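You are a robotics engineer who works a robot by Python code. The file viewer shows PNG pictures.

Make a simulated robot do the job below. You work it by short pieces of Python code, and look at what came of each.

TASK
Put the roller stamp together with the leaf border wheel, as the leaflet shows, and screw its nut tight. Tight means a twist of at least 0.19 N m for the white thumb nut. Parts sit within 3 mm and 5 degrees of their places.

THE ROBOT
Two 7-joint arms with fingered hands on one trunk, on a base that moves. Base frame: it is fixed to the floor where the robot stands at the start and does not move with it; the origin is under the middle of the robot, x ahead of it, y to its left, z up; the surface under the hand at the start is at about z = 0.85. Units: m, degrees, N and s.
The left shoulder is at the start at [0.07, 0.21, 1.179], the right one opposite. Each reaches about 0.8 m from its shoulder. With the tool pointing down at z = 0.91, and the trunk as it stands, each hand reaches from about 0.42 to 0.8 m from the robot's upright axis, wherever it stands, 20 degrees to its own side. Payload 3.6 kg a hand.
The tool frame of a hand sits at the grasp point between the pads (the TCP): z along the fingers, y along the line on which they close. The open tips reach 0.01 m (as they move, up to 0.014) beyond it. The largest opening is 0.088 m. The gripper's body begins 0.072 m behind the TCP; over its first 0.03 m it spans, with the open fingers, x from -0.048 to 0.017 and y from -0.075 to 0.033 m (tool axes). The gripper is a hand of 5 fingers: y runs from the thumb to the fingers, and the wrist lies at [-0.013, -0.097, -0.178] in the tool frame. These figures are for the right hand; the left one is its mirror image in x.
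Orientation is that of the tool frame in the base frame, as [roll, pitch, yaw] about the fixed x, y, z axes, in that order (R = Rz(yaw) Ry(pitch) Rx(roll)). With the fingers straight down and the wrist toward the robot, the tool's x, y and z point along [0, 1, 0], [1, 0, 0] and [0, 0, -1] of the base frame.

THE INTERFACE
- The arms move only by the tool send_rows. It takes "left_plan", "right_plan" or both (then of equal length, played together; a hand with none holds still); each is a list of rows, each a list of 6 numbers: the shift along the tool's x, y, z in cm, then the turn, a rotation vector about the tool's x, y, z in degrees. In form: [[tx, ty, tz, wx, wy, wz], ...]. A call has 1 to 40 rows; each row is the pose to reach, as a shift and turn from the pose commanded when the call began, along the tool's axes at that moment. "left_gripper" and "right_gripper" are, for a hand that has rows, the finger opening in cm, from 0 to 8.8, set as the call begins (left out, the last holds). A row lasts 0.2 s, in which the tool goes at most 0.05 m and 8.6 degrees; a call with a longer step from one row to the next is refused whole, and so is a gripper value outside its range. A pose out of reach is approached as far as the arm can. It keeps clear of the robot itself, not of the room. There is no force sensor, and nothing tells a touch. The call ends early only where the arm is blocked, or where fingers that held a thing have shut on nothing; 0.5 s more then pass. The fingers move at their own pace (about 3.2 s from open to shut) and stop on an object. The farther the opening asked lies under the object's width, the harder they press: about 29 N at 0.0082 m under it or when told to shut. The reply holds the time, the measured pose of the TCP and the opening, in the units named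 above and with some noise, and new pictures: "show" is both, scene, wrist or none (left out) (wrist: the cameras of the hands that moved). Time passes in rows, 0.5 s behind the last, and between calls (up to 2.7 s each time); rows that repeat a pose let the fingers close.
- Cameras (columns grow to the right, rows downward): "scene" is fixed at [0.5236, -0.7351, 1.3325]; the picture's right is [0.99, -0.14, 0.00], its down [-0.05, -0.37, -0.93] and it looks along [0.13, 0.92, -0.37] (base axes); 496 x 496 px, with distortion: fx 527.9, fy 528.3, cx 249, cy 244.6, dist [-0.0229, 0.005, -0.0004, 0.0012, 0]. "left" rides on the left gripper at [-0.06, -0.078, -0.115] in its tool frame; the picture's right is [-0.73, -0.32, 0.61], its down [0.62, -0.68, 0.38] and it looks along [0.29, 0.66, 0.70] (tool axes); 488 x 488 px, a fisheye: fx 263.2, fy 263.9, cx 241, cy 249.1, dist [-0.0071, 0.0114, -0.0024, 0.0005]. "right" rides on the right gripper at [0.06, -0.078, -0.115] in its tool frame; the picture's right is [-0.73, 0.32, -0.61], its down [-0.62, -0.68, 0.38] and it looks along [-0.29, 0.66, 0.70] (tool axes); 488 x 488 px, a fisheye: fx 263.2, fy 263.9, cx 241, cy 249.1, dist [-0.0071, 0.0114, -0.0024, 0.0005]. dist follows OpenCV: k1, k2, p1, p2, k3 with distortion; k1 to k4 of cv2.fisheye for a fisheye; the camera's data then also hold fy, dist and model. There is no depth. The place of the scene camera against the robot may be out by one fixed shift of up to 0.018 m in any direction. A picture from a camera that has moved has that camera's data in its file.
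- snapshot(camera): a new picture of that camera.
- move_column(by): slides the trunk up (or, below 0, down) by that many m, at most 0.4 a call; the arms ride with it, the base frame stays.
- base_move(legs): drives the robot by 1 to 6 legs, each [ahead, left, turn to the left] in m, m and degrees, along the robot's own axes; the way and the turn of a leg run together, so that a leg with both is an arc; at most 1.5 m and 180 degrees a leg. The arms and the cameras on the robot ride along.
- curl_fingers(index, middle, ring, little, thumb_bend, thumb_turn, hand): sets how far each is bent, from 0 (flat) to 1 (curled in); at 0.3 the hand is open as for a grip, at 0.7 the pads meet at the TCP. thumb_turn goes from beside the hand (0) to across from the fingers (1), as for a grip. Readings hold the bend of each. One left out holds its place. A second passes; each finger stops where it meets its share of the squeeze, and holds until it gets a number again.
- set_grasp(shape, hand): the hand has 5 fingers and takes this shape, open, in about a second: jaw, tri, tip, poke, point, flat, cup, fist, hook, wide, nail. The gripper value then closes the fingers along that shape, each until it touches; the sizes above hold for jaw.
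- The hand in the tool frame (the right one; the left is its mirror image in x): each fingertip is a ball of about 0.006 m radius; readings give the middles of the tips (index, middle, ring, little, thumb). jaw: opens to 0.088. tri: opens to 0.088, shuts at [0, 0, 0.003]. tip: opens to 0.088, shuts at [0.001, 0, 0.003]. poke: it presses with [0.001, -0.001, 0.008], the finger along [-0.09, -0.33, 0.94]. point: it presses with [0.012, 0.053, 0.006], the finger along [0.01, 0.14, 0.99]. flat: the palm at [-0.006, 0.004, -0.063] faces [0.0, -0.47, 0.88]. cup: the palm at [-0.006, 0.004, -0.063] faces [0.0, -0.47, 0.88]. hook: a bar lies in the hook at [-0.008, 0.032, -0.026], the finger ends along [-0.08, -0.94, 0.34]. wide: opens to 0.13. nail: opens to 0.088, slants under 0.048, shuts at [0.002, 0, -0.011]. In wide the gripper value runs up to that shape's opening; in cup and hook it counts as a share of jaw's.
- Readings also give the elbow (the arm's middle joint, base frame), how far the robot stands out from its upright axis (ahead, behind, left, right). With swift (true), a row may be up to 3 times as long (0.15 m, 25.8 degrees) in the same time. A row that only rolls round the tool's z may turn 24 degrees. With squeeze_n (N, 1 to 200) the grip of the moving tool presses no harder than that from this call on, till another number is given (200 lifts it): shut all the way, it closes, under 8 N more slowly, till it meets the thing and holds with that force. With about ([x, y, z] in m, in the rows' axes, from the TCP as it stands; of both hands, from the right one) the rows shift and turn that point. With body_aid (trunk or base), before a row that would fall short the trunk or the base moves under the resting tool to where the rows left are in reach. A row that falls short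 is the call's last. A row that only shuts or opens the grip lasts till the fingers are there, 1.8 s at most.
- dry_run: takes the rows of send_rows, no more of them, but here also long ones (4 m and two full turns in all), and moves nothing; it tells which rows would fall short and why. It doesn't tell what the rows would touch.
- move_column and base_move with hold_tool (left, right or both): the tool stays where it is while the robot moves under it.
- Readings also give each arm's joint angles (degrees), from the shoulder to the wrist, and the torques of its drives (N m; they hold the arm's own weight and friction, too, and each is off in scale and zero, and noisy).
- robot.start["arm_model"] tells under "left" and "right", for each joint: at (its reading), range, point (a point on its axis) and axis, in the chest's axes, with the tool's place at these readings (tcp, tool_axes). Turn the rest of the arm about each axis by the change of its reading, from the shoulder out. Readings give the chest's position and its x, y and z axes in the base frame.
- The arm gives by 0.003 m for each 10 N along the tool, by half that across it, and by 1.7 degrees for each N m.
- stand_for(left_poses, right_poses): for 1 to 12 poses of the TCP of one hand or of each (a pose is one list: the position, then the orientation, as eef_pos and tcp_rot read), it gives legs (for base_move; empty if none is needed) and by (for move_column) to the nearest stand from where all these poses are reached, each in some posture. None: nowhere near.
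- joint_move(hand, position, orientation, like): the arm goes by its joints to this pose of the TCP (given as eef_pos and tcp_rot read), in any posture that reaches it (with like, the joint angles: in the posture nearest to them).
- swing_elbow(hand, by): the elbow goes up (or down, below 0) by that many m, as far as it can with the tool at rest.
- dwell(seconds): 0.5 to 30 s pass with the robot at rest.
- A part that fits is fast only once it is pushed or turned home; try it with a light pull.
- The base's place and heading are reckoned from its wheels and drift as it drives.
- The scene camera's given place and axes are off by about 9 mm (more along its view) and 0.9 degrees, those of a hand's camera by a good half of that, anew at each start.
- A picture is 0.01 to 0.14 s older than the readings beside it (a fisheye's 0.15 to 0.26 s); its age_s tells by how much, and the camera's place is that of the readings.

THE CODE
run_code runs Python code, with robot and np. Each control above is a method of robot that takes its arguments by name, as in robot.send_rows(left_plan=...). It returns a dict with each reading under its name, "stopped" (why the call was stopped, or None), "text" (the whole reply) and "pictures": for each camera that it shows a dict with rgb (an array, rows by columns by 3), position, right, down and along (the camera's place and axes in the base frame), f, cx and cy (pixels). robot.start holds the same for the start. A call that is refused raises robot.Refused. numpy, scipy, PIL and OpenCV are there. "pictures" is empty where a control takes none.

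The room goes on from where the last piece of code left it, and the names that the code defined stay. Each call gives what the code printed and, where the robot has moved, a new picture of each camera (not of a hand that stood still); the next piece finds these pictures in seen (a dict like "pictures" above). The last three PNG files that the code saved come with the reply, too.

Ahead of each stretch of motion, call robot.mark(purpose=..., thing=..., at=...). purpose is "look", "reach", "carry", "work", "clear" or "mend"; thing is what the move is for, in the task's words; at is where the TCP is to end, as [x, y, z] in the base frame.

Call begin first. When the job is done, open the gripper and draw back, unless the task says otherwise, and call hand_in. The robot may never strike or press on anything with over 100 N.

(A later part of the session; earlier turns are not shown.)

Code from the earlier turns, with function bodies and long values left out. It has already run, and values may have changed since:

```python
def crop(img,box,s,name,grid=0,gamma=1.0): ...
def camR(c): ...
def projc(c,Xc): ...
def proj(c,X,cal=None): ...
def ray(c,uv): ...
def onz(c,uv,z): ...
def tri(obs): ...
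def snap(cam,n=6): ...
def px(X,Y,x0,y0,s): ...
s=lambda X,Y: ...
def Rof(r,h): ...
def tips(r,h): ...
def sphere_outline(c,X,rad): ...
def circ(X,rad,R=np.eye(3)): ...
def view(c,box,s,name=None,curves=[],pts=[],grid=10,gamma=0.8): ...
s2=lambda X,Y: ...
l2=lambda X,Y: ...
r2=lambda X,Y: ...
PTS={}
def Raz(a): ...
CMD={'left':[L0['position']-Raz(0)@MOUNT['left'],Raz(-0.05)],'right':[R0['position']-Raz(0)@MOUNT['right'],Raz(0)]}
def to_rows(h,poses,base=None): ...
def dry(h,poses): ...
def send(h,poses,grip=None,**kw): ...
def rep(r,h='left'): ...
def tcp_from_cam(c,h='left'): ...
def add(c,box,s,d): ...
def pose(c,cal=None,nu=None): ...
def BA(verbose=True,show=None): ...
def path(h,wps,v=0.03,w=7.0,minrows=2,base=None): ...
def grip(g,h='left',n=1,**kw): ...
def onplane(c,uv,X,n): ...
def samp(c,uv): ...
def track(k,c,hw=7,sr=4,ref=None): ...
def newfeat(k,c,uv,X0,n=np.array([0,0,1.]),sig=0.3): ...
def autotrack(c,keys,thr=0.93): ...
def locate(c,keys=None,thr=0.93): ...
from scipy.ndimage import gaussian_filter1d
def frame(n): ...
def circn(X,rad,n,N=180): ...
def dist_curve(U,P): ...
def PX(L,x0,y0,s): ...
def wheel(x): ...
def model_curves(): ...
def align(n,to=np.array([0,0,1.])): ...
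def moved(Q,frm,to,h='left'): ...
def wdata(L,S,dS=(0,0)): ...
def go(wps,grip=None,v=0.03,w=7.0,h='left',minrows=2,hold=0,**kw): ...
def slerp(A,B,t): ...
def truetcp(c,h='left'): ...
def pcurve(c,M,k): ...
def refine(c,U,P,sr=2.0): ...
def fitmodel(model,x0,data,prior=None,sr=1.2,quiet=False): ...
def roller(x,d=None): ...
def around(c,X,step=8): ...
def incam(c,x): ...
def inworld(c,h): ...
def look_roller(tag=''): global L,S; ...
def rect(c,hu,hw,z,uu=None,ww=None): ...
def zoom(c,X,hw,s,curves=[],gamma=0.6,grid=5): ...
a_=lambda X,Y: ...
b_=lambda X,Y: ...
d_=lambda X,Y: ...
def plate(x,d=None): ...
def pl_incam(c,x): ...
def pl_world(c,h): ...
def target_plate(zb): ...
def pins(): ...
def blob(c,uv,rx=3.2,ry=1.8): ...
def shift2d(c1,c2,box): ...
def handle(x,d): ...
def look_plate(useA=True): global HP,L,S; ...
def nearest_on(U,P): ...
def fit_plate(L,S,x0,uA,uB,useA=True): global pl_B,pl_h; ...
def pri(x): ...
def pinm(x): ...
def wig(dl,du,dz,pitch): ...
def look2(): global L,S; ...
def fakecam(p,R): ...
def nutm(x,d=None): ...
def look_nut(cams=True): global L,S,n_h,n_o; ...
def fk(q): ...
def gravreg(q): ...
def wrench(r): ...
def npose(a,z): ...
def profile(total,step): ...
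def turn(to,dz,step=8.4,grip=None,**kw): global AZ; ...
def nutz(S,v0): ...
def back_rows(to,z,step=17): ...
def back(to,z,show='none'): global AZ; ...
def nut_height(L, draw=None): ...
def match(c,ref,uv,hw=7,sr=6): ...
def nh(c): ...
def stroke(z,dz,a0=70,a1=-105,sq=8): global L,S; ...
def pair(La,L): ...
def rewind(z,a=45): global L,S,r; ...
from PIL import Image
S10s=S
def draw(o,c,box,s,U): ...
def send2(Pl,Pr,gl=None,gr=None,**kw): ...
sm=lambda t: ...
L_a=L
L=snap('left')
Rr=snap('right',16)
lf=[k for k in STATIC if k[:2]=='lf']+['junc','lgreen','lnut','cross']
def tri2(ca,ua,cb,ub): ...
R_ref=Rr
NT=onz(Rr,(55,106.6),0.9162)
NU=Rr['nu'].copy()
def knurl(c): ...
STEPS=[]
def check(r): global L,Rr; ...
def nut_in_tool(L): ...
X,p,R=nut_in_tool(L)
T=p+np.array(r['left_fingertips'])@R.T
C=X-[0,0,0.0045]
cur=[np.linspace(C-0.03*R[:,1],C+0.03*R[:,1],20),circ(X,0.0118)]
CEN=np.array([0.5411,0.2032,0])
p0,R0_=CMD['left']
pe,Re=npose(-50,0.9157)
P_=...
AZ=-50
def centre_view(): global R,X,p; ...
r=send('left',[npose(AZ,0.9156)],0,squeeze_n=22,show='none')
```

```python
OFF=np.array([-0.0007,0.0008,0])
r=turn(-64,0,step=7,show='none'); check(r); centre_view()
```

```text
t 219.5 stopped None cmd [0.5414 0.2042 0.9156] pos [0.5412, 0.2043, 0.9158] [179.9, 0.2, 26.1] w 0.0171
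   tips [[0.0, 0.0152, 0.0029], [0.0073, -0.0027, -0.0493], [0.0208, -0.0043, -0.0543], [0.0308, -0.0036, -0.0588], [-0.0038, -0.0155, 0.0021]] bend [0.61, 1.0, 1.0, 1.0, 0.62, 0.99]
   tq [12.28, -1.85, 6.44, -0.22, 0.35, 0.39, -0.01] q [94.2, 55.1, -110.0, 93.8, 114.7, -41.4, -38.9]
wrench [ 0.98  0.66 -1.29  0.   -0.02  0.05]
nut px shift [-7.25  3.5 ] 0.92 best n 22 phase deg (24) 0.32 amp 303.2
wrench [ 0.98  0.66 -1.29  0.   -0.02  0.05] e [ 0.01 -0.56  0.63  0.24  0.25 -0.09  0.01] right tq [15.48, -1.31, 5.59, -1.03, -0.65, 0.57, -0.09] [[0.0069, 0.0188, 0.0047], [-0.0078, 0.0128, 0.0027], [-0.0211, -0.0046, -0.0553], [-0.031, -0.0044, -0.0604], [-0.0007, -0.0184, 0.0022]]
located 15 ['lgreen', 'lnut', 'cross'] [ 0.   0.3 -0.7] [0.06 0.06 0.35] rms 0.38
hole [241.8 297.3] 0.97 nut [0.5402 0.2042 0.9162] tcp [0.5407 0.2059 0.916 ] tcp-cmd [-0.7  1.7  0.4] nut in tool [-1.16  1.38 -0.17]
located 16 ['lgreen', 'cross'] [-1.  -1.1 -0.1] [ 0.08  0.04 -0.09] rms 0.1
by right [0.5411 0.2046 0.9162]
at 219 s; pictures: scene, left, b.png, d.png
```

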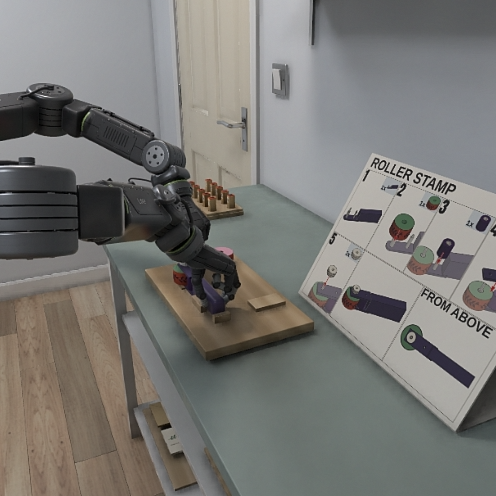

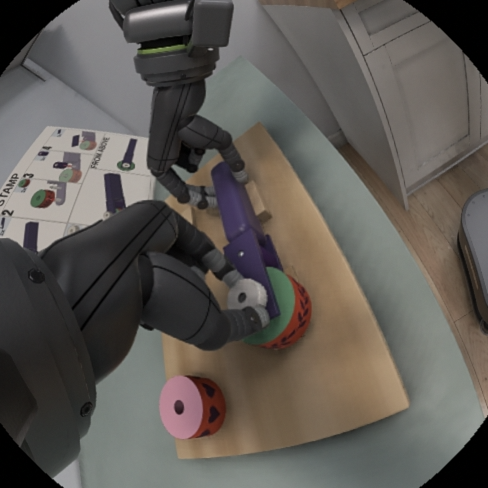

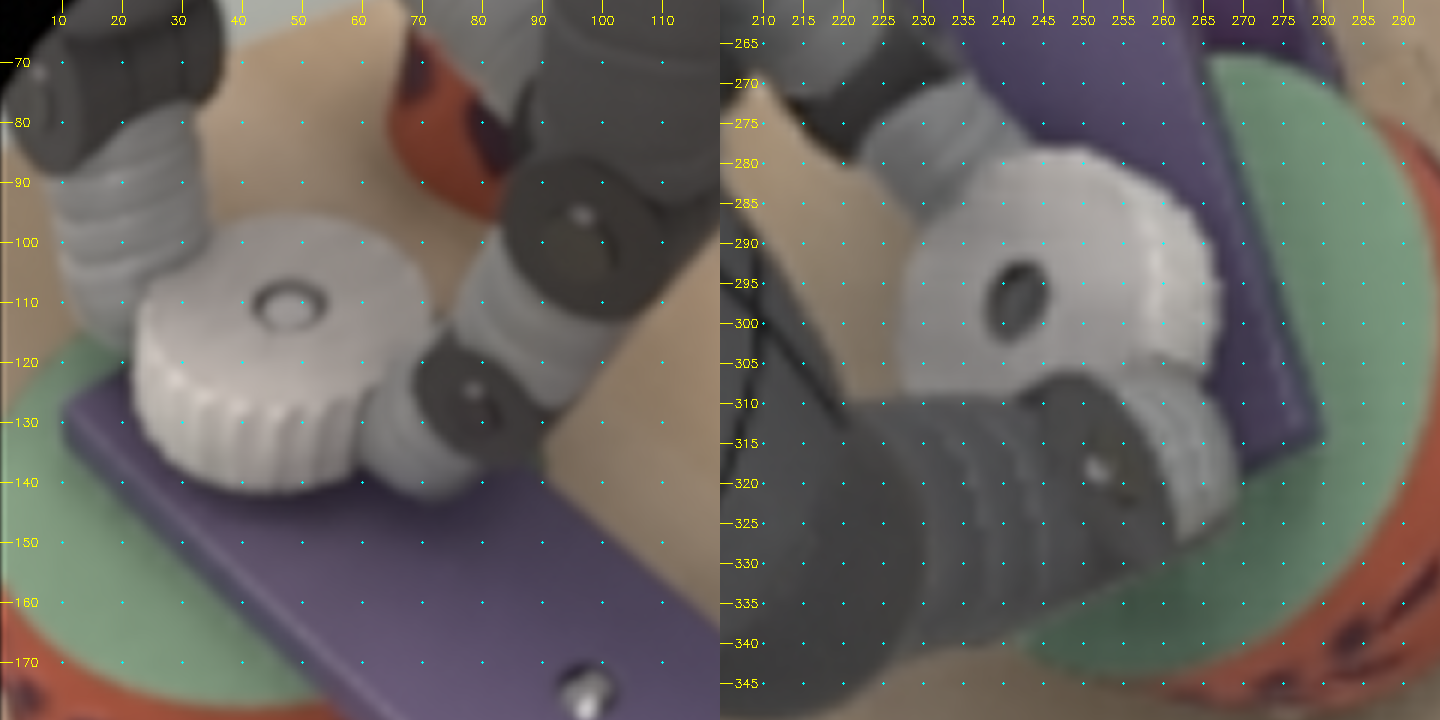

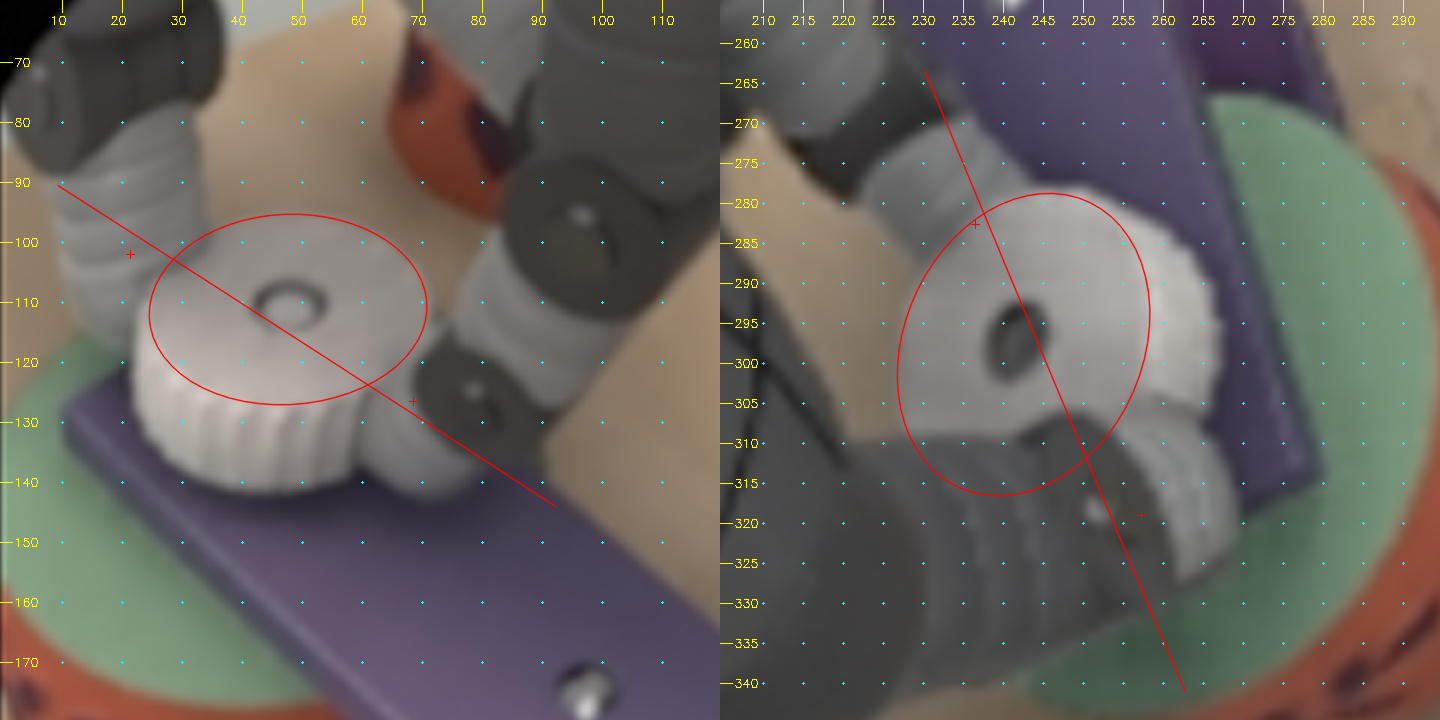

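```python
OFF=np.array([-0.0025,0.0008,0])
r=turn(-80,-0.0002,step=7,show='none',squeeze_n=15); check(r)
def rel():
    uv,sc=match(L,L_a,(242.3,297.3),7,16); X=onz(L,uv,0.9162); p,R=tcp_from_cam(L)
    w=wrench(r)[0]; print('hole',uv,round(sc,2),'nut in tool',((X-p)@R*1000).round(1),'F tool',(w[:3]@R).round(1),'right fz',r['right_eef_pos'],r['right_tcp_rot'])
rel()
print(dry('left',[npose(a,0.9154) for a in range(-88,-140,-6)])['text'][:500])
```

```text
t 220.7 stopped None cmd [0.5434 0.2044 0.9154] pos [0.5408, 0.2042, 0.9176] [179.8, 0.4, 10.7] w 0.0183
   tips [[-0.0009, 0.0153, 0.0032], [0.0073, -0.0027, -0.0493], [0.0203, -0.0032, -0.0548], [0.0308, -0.0036, -0.0588], [-0.0039, -0.0164, 0.0028]] bend [0.61, 1.0, 1.0, 1.0, 0.62, 0.99]
   tq [13.72, -1.62, 5.65, -0.11, 0.4, 0.21, -0.18] q [90.7, 51.5, -105.3, 85.4, 124.8, -52.6, -61.0]
wrench [ 0.27  0.69 -0.64 -0.   -0.01  0.22]
nut px shift [-4.   1.5] 0.93 best n 22 phase deg (24) -4.29 amp 400.6
wrench [ 0.27  0.69 -0.64 -0.   -0.01  0.22] e [ 0.71 -0.77 -0.07  0.32  0.17 -0.11 -0.16] right tq [15.25, -1.45, 5.75, -0.44, -0.65, 0.66, 0.02] [[0.0069, 0.0143, 0.0038], [-0.008, 0.0151, 0.0029], [-0.0211, -0.0046, -0.0553], [-0.031, -0.0044, -0.0604], [-0.0007, -0.0184, 0.0022]]
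hole [240.8 299.8] 0.94 nut in tool [0.5 0.9 0.6] F tool [ 0.4 -0.6  0.6] right fz [0.5848, 0.0747, 0.8941] [-180.0, 0.1, 106.6]
left hand would fall short: row 9 (row 9: joint 5, 6 at its end (1 is at the shoulder); short by 0.001 m and 3.0 degrees; the last pose is in reach with the trunk moved by 0.05 m; with body_aid the robot looks for a place from which the rows are in reach)
left fingertips at the last pose, as now bent (base frame): [[0.531, 0.191, 0.914], [0.549, 0.197, 0.966], [0.559, 0.188, 0.972], [0.567, 0.181, 0.976], [0.551, 0.215, 0.914]]
at 221 s; pictures: scene, left, c.png
```

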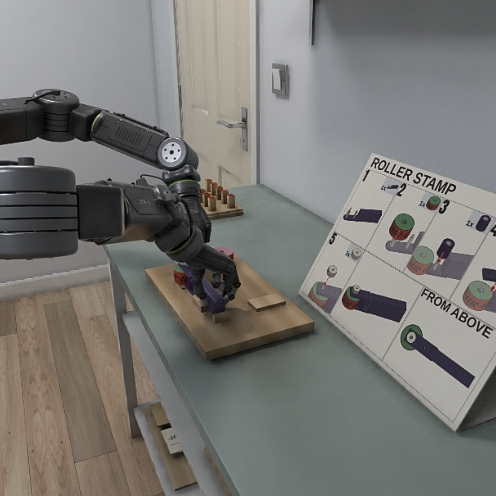

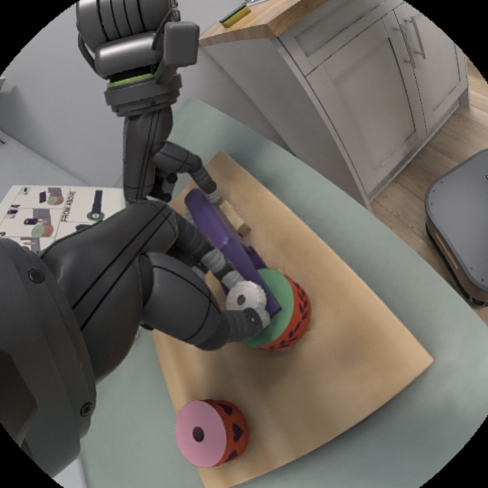

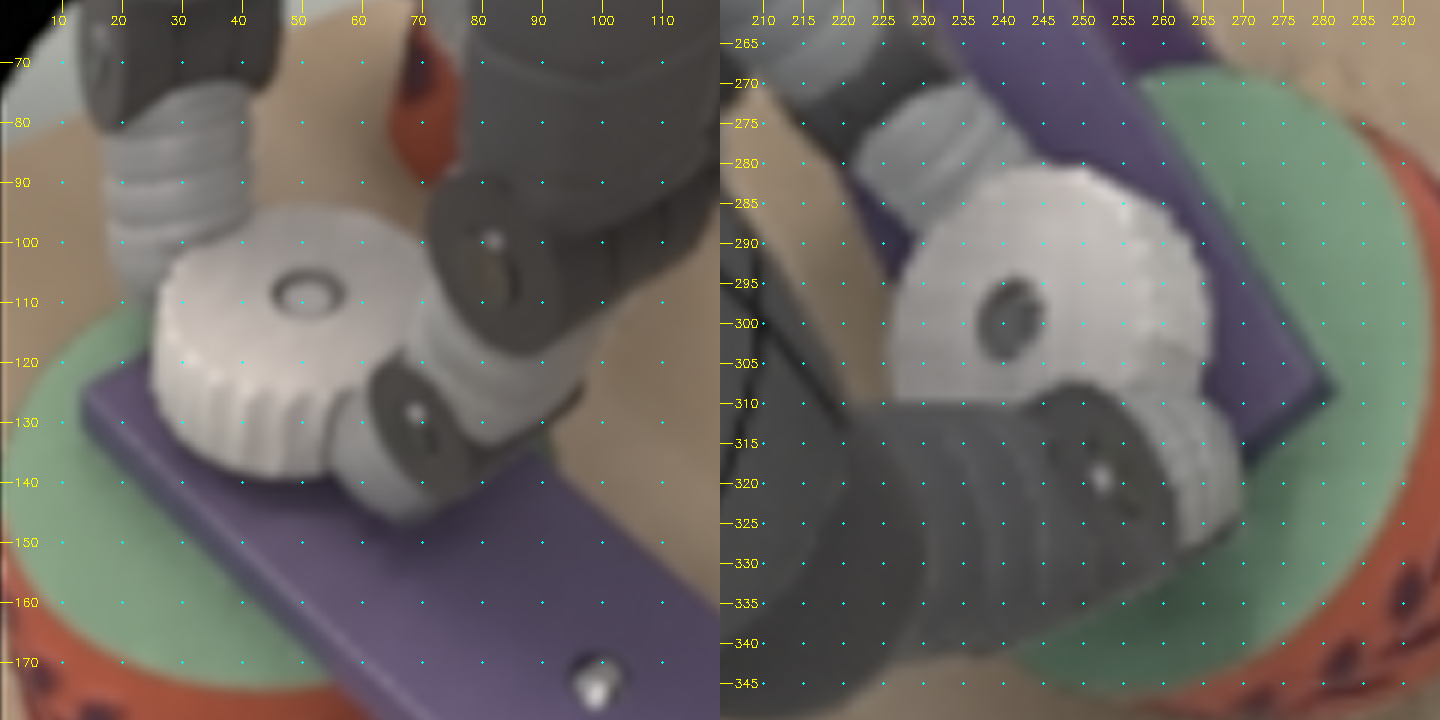

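```python
d=dry('left',[npose(-82,0.9154)]); print(d.keys()); print(robot.snapshot(camera='right')['text'][:600])
def strip(c):
    uv,sc=match(c,R_ref,(55,106.6),7,12); X=onz(R_ref,uv,0.9162)
    cam=pose(R_ref)[1]; a0=np.arctan2(*(cam-NT)[1::-1]); A=a0+np.radians(np.arange(-70,71,0.125))
    return np.stack([samp(c,proj(R_ref,X+np.c_[0.0118*np.cos(A),0.0118*np.sin(A),-h+0*A])) for h in np.linspace(-0.001,0.009,70)])
def strips():
    im=np.vstack([strip(c) for c in [R_ref]+[s_[3] for s_ in STEPS]]); g=im.mean(2); g=(g-gaussian_filter1d(g,60,axis=1))*7+128
    g=np.repeat(np.clip(g,0,255)[:,:,None],3,2).astype(np.uint8); g[:,::80]=[255,0,0]
    Image.fromarray(g).save('a.png')
strips()
for s_ in STEPS: print(s_[0],wrench(s_[1])[0].round(2),s_[1]['left_tcp_rot'],s_[1]['left_joint torques'][-1])
```

```text
dict_keys(['stopped', 'text', 'every row is in reach', 'left fingertips at the last pose, as now bent (base frame)', 'pictures'])
taken
-42 [ 2.29  0.19  0.37 -0.03  0.    0.03] [-180.0, 0.2, 48.1] -0.01
-54 [ 2.87  3.4  -0.08 -0.   -0.    0.11] [180.0, 0.4, 36.2] 0.03
-54 [-2.53  6.13  3.68 -0.   -0.    0.11] [179.7, 0.5, 36.2] -0.03
-38 [ 1.14 -1.16  1.28 -0.03  0.   -0.02] [179.8, 0.3, 52.0] -0.04
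-38 [ 1.72  5.95 -0.92 -0.02 -0.01 -0.02] [179.9, 0.2, 52.0] 0.19
-38 [ 0.94 -0.92 -1.11  0.02  0.02 -0.02] [-179.9, 0.2, 51.8] -0.01
-48 [ 2.75  1.22 -0.45  0.02  0.    0.09] [179.7, 0.1, 42.3] -0.02
-50 [ 0.67 -0.88 -0.82  0.02 -0.01 -0.  ] [179.7, 0.2, 40.2] -0.03
-50 [ 0.62 -0.78 -1.67 -0.   -0.   -0.05] [179.8, 0.3, 40.1] 0.02
-64 [ 0.98  0.66 -1.29  0.   -0.02  0.05] [179.9, 0.2, 26.1] -0.01
-80 [ 0.27  0.69 -0.64 -0.   -0.01  0.22] [179.8, 0.4, 10.7] -0.18
at 221 s; pictures: scene, a.png
```

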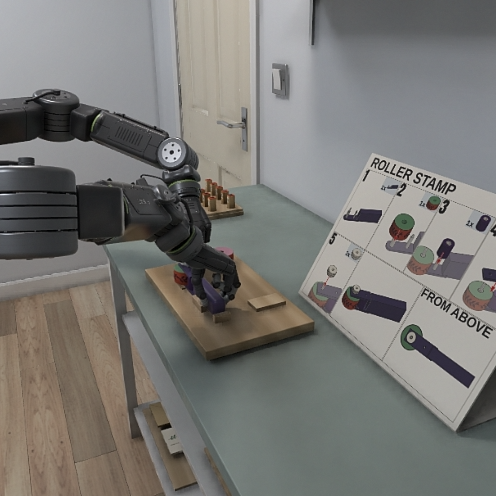

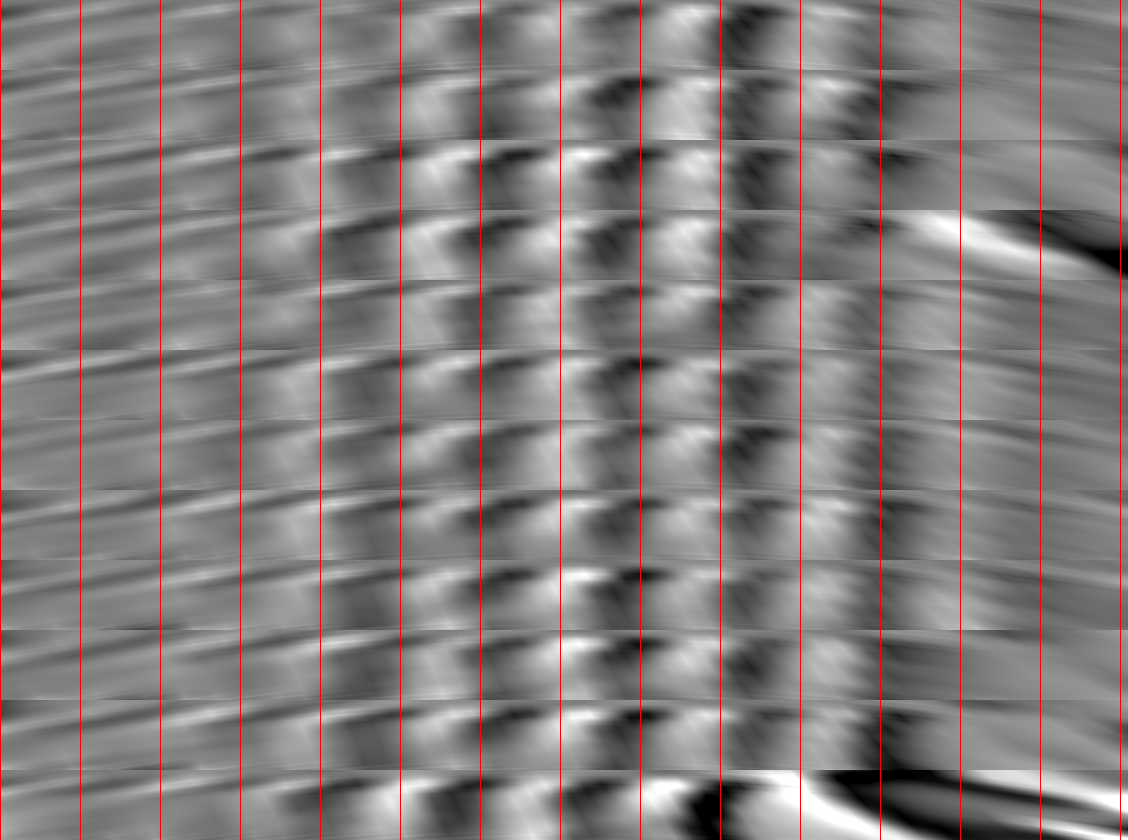

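```python
CEN=CEN+[0.0017,0.0003,0]; OFF=np.array([-0.0030,0.0008,0])
r=turn(-94,-0.0001,step=6,show='none',squeeze_n=21); check(r); rel()
```

```text
t 222.0 stopped None cmd [0.5458 0.2041 0.9153] pos [0.5423, 0.2054, 0.918] [179.9, 0.3, -3.7] w 0.0145
   tips [[-0.0023, 0.0074, 0.0017], [0.0073, -0.0027, -0.0493], [0.0203, -0.0032, -0.0548], [0.0308, -0.0036, -0.0588], [0.0004, -0.0148, 0.0015]] bend [0.7, 1.0, 1.0, 1.0, 0.62, 1.0]
   tq [14.81, -3.24, 7.2, -0.76, 0.42, 1.83, -0.33] q [87.9, 47.3, -101.3, 77.3, 128.4, -64.2, -76.3]
wrench [-7.55  5.09  1.72 -0.01 -0.    0.14]
nut px shift [5.   4.75] 0.56 best n 24 phase deg (24) 3.43 amp 47.4
wrench [-7.55  5.09  1.72 -0.01 -0.    0.14] e [ 1.08 -2.7   1.67 -0.38  0.09  1.64 -0.31] right tq [13.12, -3.23, 5.09, 1.96, 0.36, 0.81, 0.0] [[0.0063, 0.0161, 0.003], [-0.008, 0.0153, 0.0036], [-0.0211, -0.0046, -0.0553], [-0.031, -0.0044, -0.0604], [0.0005, -0.0158, 0.0022]]
hole [226.3 289.8] 0.49 nut in tool [ 7.4 13.7  0.3] F tool [-7.9 -4.6 -1.7] right fz [0.5858, 0.0749, 0.8954] [-179.9, 0.0, 106.5]
at 222 s; pictures: scene, left, a.png
```

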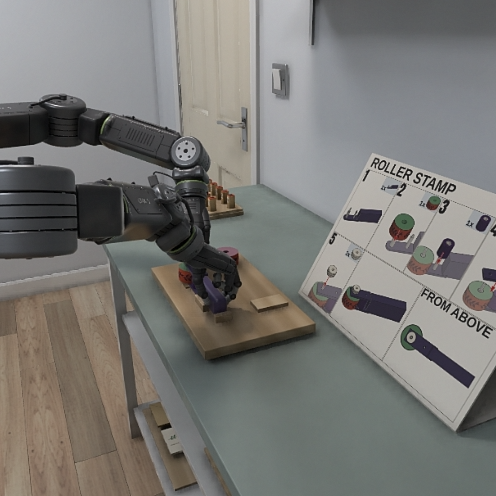

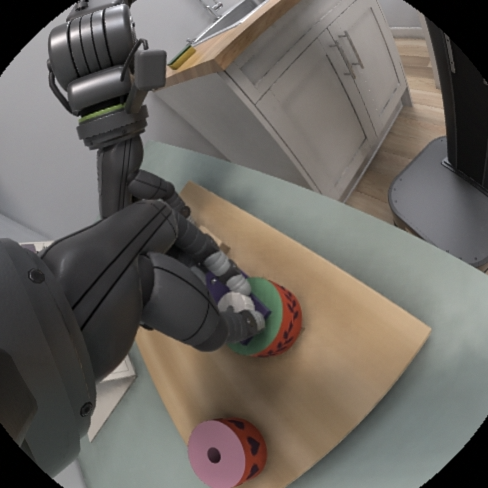

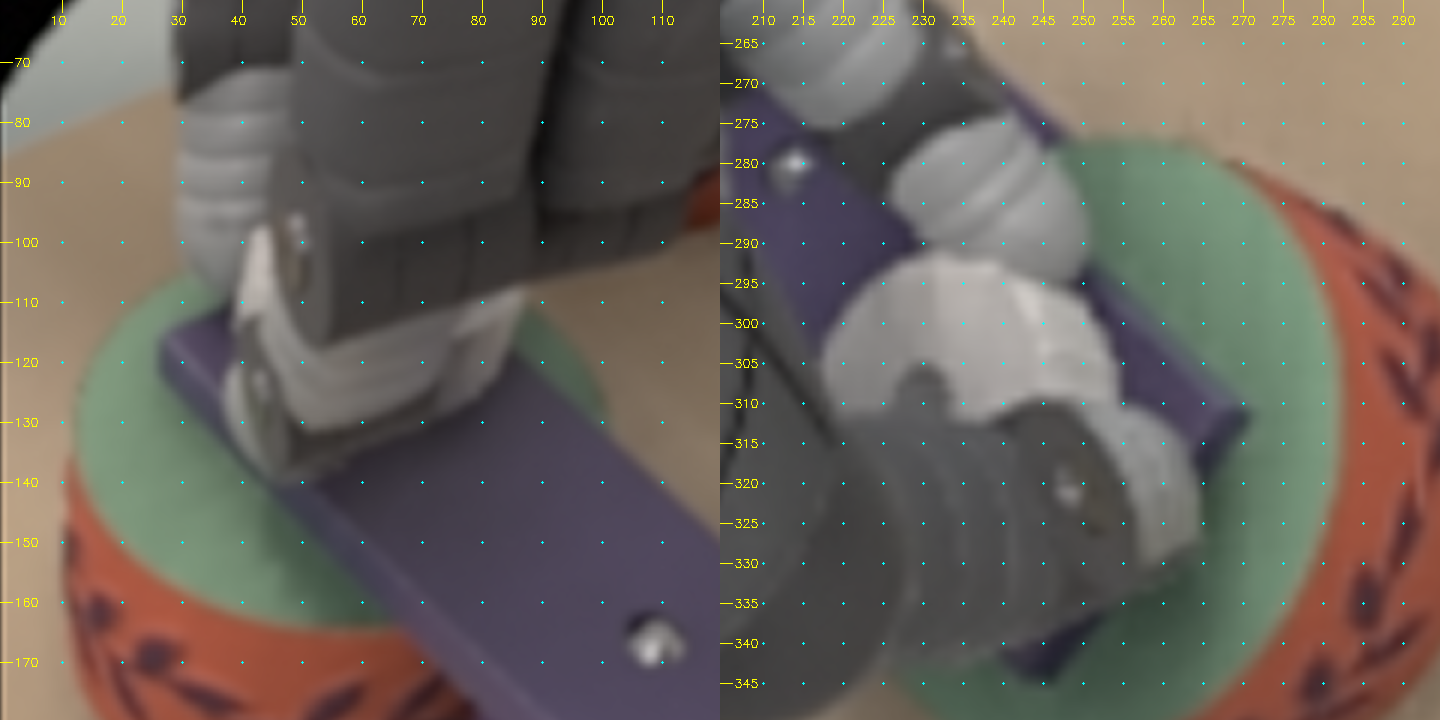

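```python
robot.mark(purpose='mend',thing='white thumb nut',at=[0.552,0.204,0.915])
r=grip(3.8,show='none'); check(r)
S=snap('scene',12)
def boardshift(S):
    for k in ['b_mm','b_pm','k2']:
        u0=proj(S10s,PTS[k])[0]; u1,sc=match(S,S10s,u0,5,9)
        a=onz(S10s,u0,PTS[k][2]);b=onz(S,u1,PTS[k][2]); print(k,(u1-u0).round(2),round(sc,2),((b-a)*1000).round(1))
boardshift(S)
Image.fromarray(Rr['rgb'].astype(np.uint8)).resize((976,976),Image.BICUBIC).save('e.png')
```

```text
t 223.9 stopped None cmd [0.5458 0.2041 0.9153] pos [0.5457, 0.2031, 0.9169] [179.9, 0.2, -3.8] w 0.0388
   tips [[0.0005, 0.0243, 0.0035], [0.0066, -0.0036, -0.0402], [0.0208, -0.0059, -0.0475], [0.0307, -0.0071, -0.0533], [-0.0002, -0.0257, 0.0022]] bend [0.52, 0.93, 0.95, 0.97, 0.52, 1.0]
   tq [13.83, -0.34, 5.45, -0.32, 0.35, 0.2, -0.04] q [87.9, 47.0, -101.2, 77.0, 128.4, -64.2, -76.5]
nut px shift [ 7.75 -4.25] 0.48 best n 17 phase deg (24) 6.64 amp 151.5
wrench [-0.01 -0.08 -0.02  0.01  0.01  0.01] e [ 0.05  0.2  -0.07  0.06  0.02  0.01 -0.02] right tq [13.87, -2.23, 5.35, 1.14, 0.08, 0.63, -0.06] [[0.0073, 0.0149, 0.0029], [-0.0069, 0.0154, 0.0031], [-0.0211, -0.0046, -0.0553], [-0.031, -0.0044, -0.0604], [0.0005, -0.0158, 0.0022]]
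b_mm [-6. -1.] 0.9 [-9.   4.3  0. ]
b_pm [-5.25 -0.25] 0.98 [-8.5  2.3  0. ]
k2 [-4.25 -0.5 ] 0.98 [-7.1  3.   0. ]
at 224 s; pictures: scene, left, b.png, e.png
```

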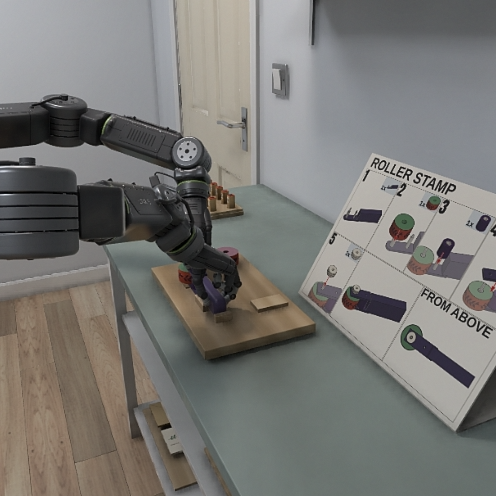

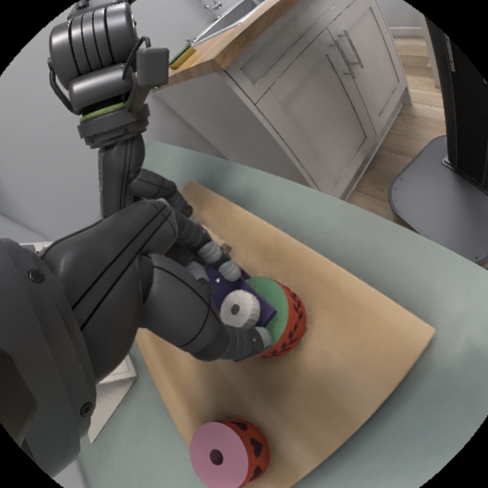

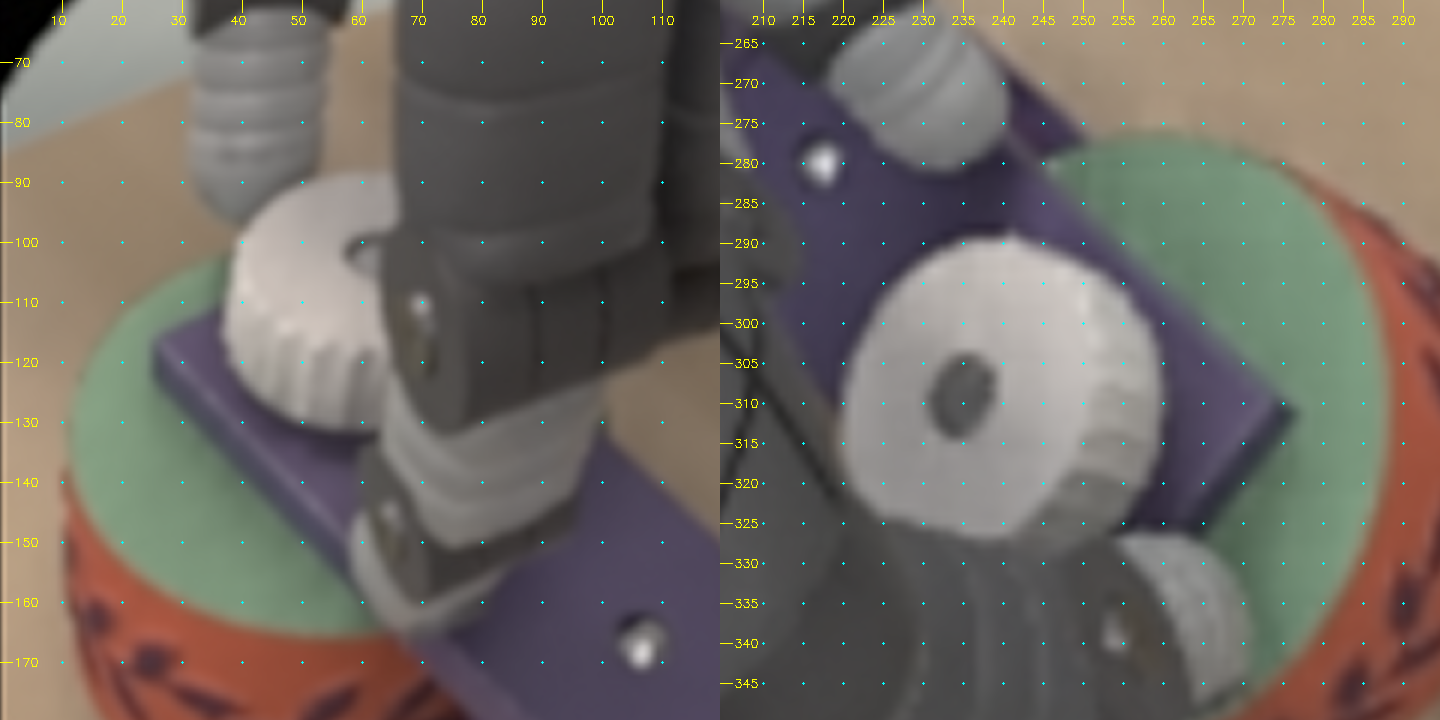

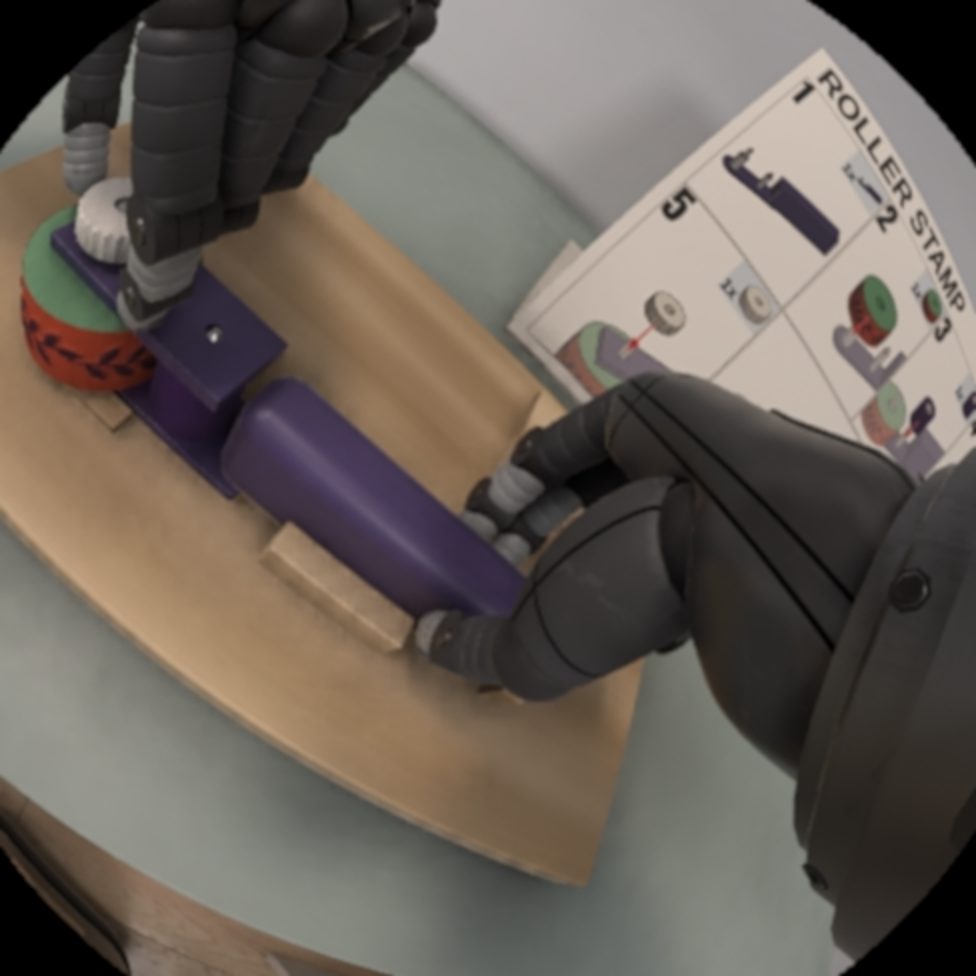

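```python
L_b=L
X=onz(L,(235.0,309.0),0.9162); p,R=tcp_from_cam(L); print(X,p,((X-p)@R*1000).round(1))
uB,sc=match(Rr,R_ref,(20,124),6,12); dX=onz(R_ref,uB,0.904)-onz(R_ref,(20,124),0.904); print('plate corner shift',uB,sc,dX,'-> nut',NT+dX)
CEN=np.r_[X[:2]+[0.0014,-0.0003],0]; OFF=np.array([-0.0005,0.0011,0]); print(CEN)
p0=CMD['left'][0].copy(); d0=p0-npose(AZ,p0[2])[0]; A1=-47; n=9
Pl=[]
for t in np.arange(1,n+1)/n:
    p,R=npose(AZ+(A1-AZ)*sm(t),0.9151+0.002*np.sin(np.pi*t)); Pl.append((p+d0*(1-sm(t/0.5)),R))
r=send('left',Pl,3.1,show='none'); AZ=A1; check(r); centre_view()
```

```text
[0.5518 0.2055 0.9162] [0.5453 0.2038 0.9165] [ 6.4 -2.1  0.3]
plate corner shift [ 28.  118.5] 0.9417137 [0.0053 0.0022 0.    ] -> nut [0.5519 0.209  0.9162]
[0.5532 0.2052 0.    ]
t 226.2 stopped None cmd [0.5528 0.2063 0.9151] pos [0.5516, 0.2064, 0.9169] [-179.9, 0.2, 42.9] w 0.0301
   tips [[-0.0003, 0.0205, 0.0033], [0.0067, -0.003, -0.0389], [0.0214, -0.0063, -0.0458], [0.0307, -0.0069, -0.0524], [0.0, -0.0227, 0.0035]] bend [0.55, 0.93, 0.95, 0.96, 0.56, 1.0]
   tq [12.81, -2.19, 5.59, -0.34, -0.13, 0.53, 0.0] q [100.8, 54.4, -119.1, 98.3, 99.7, -32.4, -9.6]
nut px shift [ 7.25 -4.5 ] 0.95 best n 23 phase deg (24) 7.03 amp 274.5
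wrench [ 0.83 -0.18 -0.9  -0.02  0.01 -0.01] e [ 0.71 -0.11 -0.1   0.4  -0.09 -0.06  0.02] right tq [14.21, -2.22, 5.13, 1.31, 0.03, 0.76, -0.06] [[0.0073, 0.0149, 0.0029], [-0.0061, 0.0146, 0.0033], [-0.0211, -0.0046, -0.0553], [-0.031, -0.0044, -0.0604], [0.0005, -0.0158, 0.0022]]
located 20 ['lgreen', 'lnut', 'cross'] [-0.7 -0.   0. ] [-0.05 -0.   -0.27] rms 0.05
hole [241.05 300.55] 0.98 nut [0.5506 0.2067 0.9162] tcp [0.5508 0.2064 0.9158] tcp-cmd [-2.   0.1  0.7] nut in tool [ 0.01 -0.35 -0.42]
located 16 ['lgreen', 'cross'] [-0.2 -0.8 -0.3] [ 0.11  0.11 -0.13] rms 0.09
by right [0.5519 0.2077 0.9162]
at 226 s; pictures: scene, left, c.png, d.png
```

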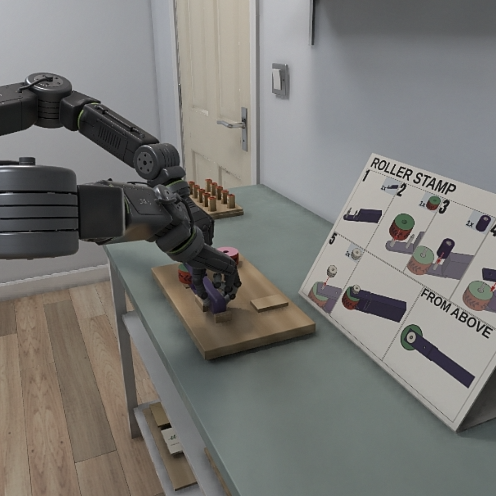

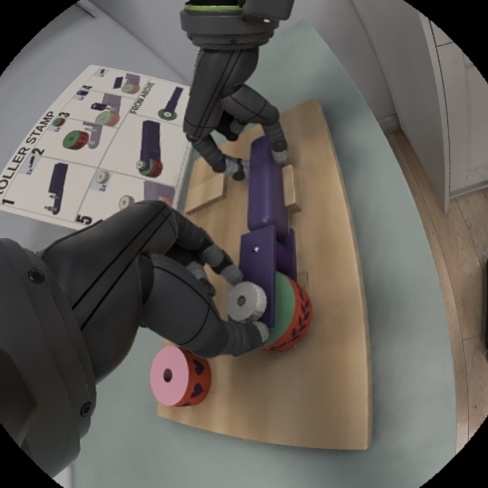

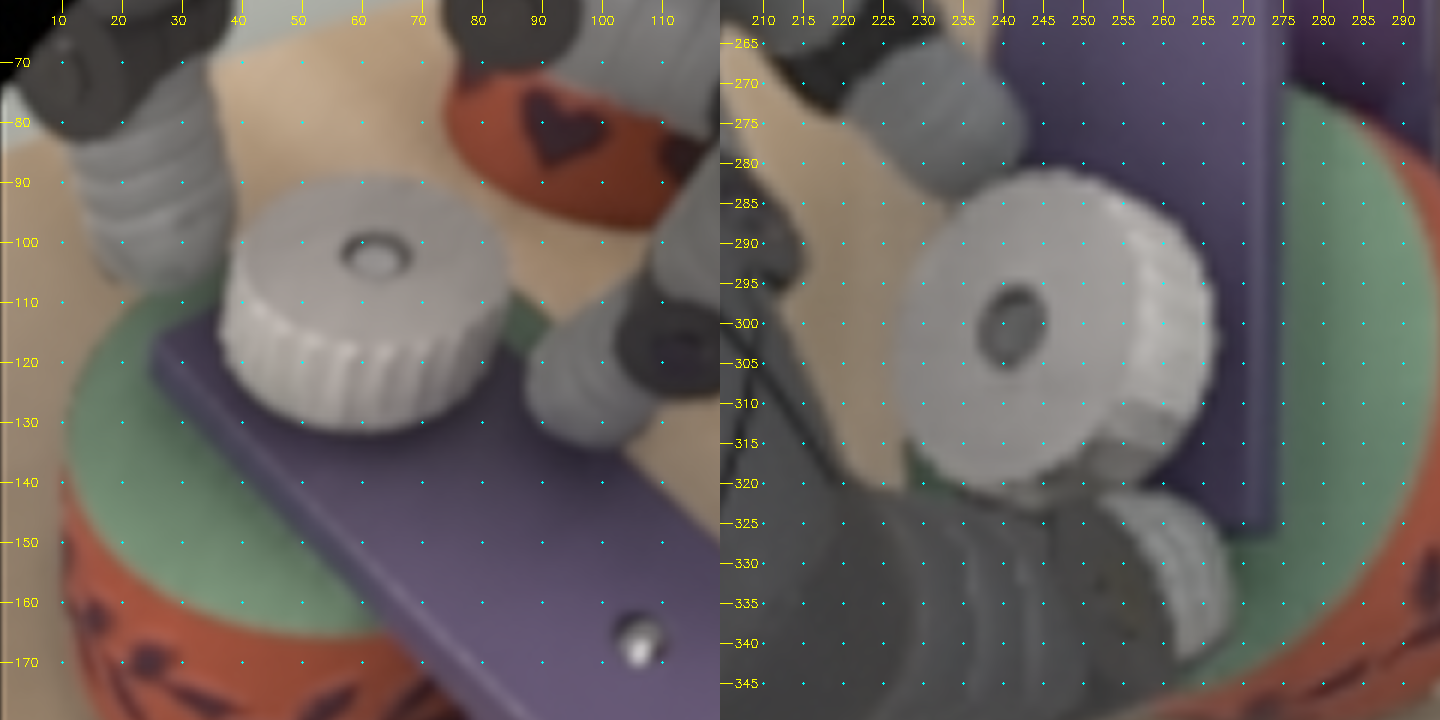

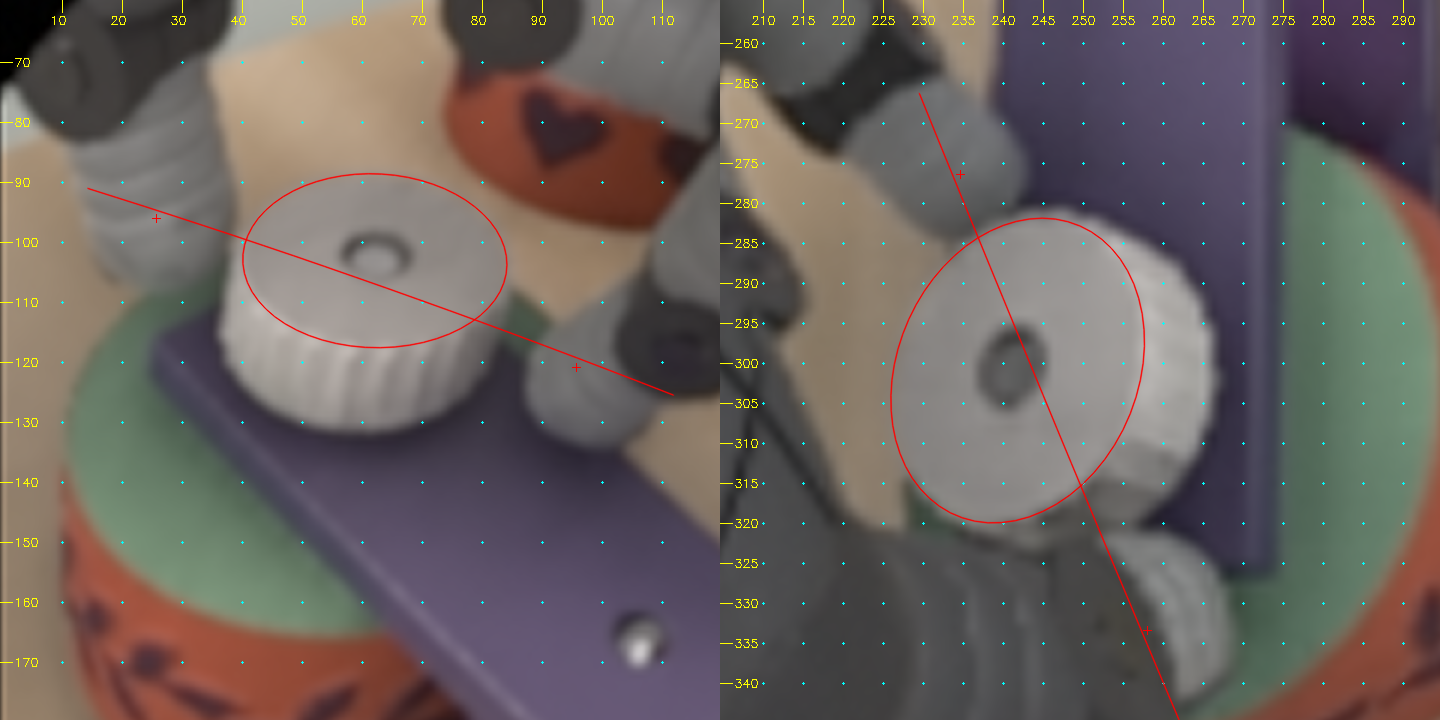

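```python
CEN=CEN+Raz(AZ)@np.array([0.0004,-0.0012,0]); OFF=np.array([-0.0008,0.0011,0])
robot.mark(purpose='work',thing='white thumb nut',at=[0.555,0.207,0.915])
R_c=Rr
r=send('left',[npose(AZ,0.9151)]*2,1.2,squeeze_n=26,show='none'); check(r); rel()
```

```text
t 228.2 stopped None cmd [0.5525 0.2077 0.9151] pos [0.5513, 0.2071, 0.9156] [-179.8, 0.3, 42.9] w 0.017
   tips [[-0.0006, 0.0142, 0.0036], [0.0074, -0.0023, -0.0493], [0.0209, -0.0048, -0.0541], [0.0305, -0.0063, -0.059], [-0.0008, -0.016, 0.0025]] bend [0.62, 1.0, 1.0, 1.0, 0.6, 1.0]
   tq [11.94, -1.84, 5.81, -0.49, 0.07, 0.49, -0.05] q [100.8, 54.5, -119.1, 98.4, 99.7, -32.4, -9.7]
nut px shift [ 7.25 -4.5 ] 0.92 best n 23 phase deg (24) 6.75 amp 259.0
wrench [ 1.11 -0.26 -0.77  0.01  0.    0.05] e [-0.14  0.25  0.12  0.25  0.11 -0.1  -0.03] right tq [13.85, -2.88, 5.42, 0.77, 0.0, 0.81, -0.05] [[0.0073, 0.0149, 0.0029], [-0.0061, 0.0146, 0.0033], [-0.0211, -0.0046, -0.0553], [-0.031, -0.0044, -0.0604], [0.0005, -0.0158, 0.0022]]
hole [241.55 298.55] 0.98 nut in tool [-0.9  0.5 -0.6] F tool [0.6 0.9 0.8] right fz [0.5852, 0.0743, 0.8943] [180.0, -0.1, 106.5]
at 228 s; pictures: scene, left, a.png
```

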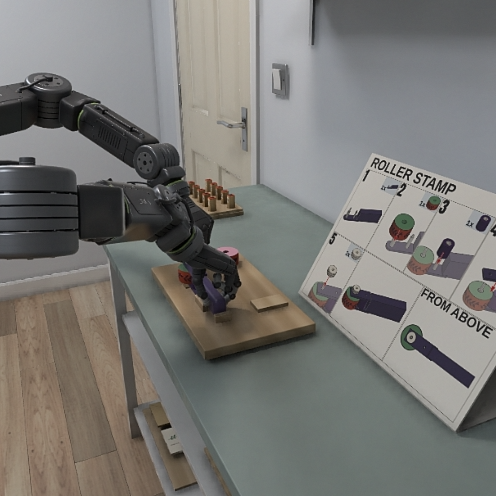

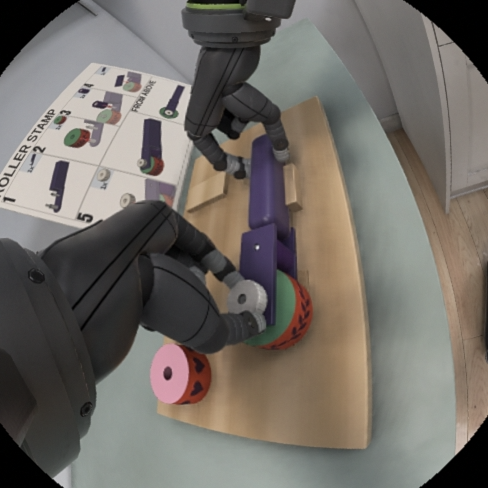

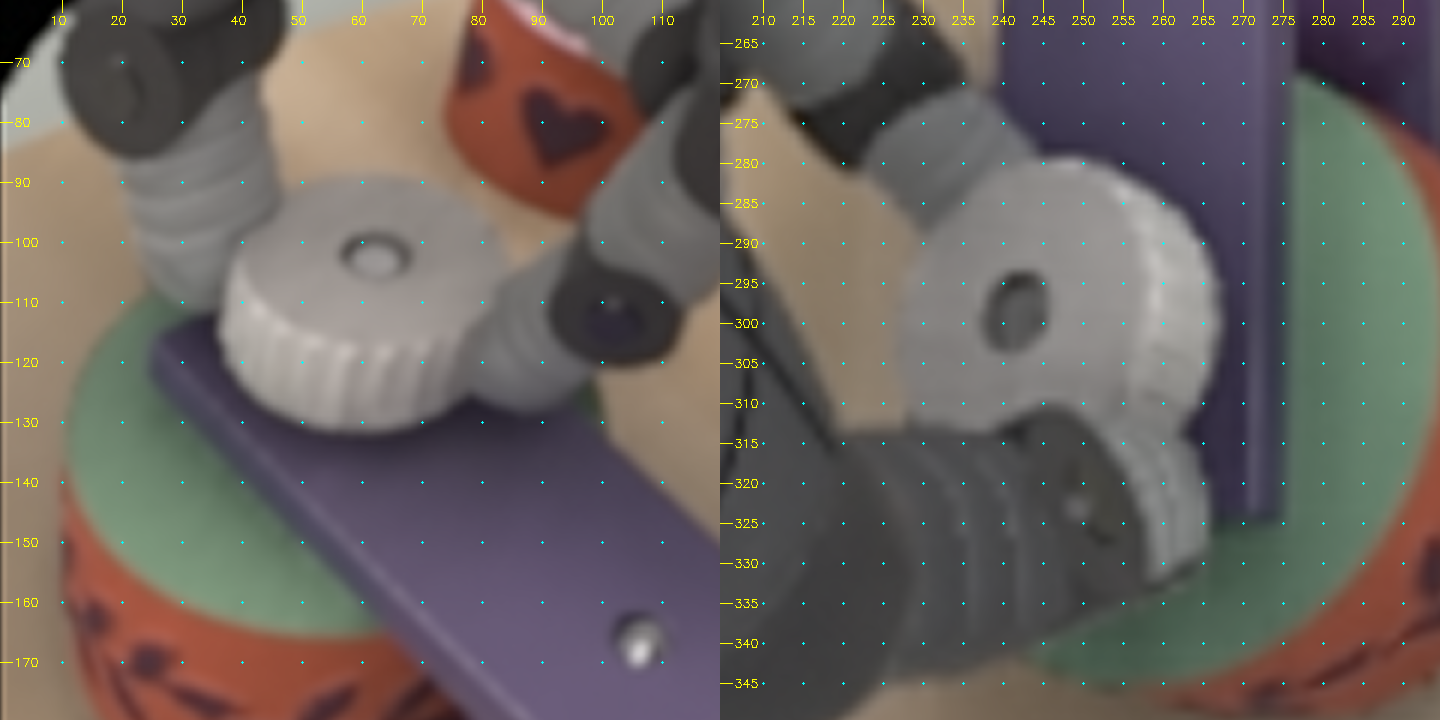

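```python
def twist(to,offx,dz=0,offy=None,step=6,**kw):
    global AZ,OFF
    O0=OFF.copy();O1=np.array([offx,O0[1] if offy is None else offy,0]);z0=CMD['left'][0][2];P_=[]
    for f in profile(to-AZ,step):
        OFF=O0+(O1-O0)*f;P_.append(npose(AZ+(to-AZ)*f,z0+dz*f))
    r=send('left',P_,show='none',**kw);AZ=to;return r
r=twist(-65,-0.0028); check(r); rel()
```

```text
t 229.9 stopped None cmd [0.5548 0.2085 0.9151] pos [0.5539, 0.207, 0.9168] [179.8, 0.0, 25.2] w 0.0181
   tips [[-0.0021, 0.0116, 0.0023], [0.0072, -0.0024, -0.0499], [0.0213, -0.0044, -0.0553], [0.0313, -0.0042, -0.059], [-0.0001, -0.016, 0.0021]] bend [0.64, 1.0, 1.0, 1.0, 0.61, 1.0]
   tq [11.9, -2.92, 5.18, 1.52, 0.85, -0.46, 0.13] q [94.2, 53.1, -110.1, 89.8, 118.3, -42.5, -43.3]
nut px shift [-4.    0.75] 0.85 best n 23 phase deg (24) -6.9 amp 239.5
wrench [ 5.73  2.31 -0.76 -0.02 -0.02  0.06] e [-0.8  -1.64 -0.59  2.09  0.73 -0.92  0.15] right tq [13.87, -1.96, 4.96, 0.33, -0.13, 0.74, -0.05] [[0.0067, 0.0134, 0.0036], [-0.0061, 0.014, 0.0026], [-0.0211, -0.0046, -0.0553], [-0.031, -0.0044, -0.0604], [0.0006, -0.0174, 0.0018]]
hole [247.8  296.55] 0.84 nut in tool [-4.5 -0.   1. ] F tool [6.2 0.3 0.8] right fz [0.585, 0.0747, 0.8943] [-179.9, -0.1, 106.5]
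at 230 s; pictures: scene, left, b.png
```

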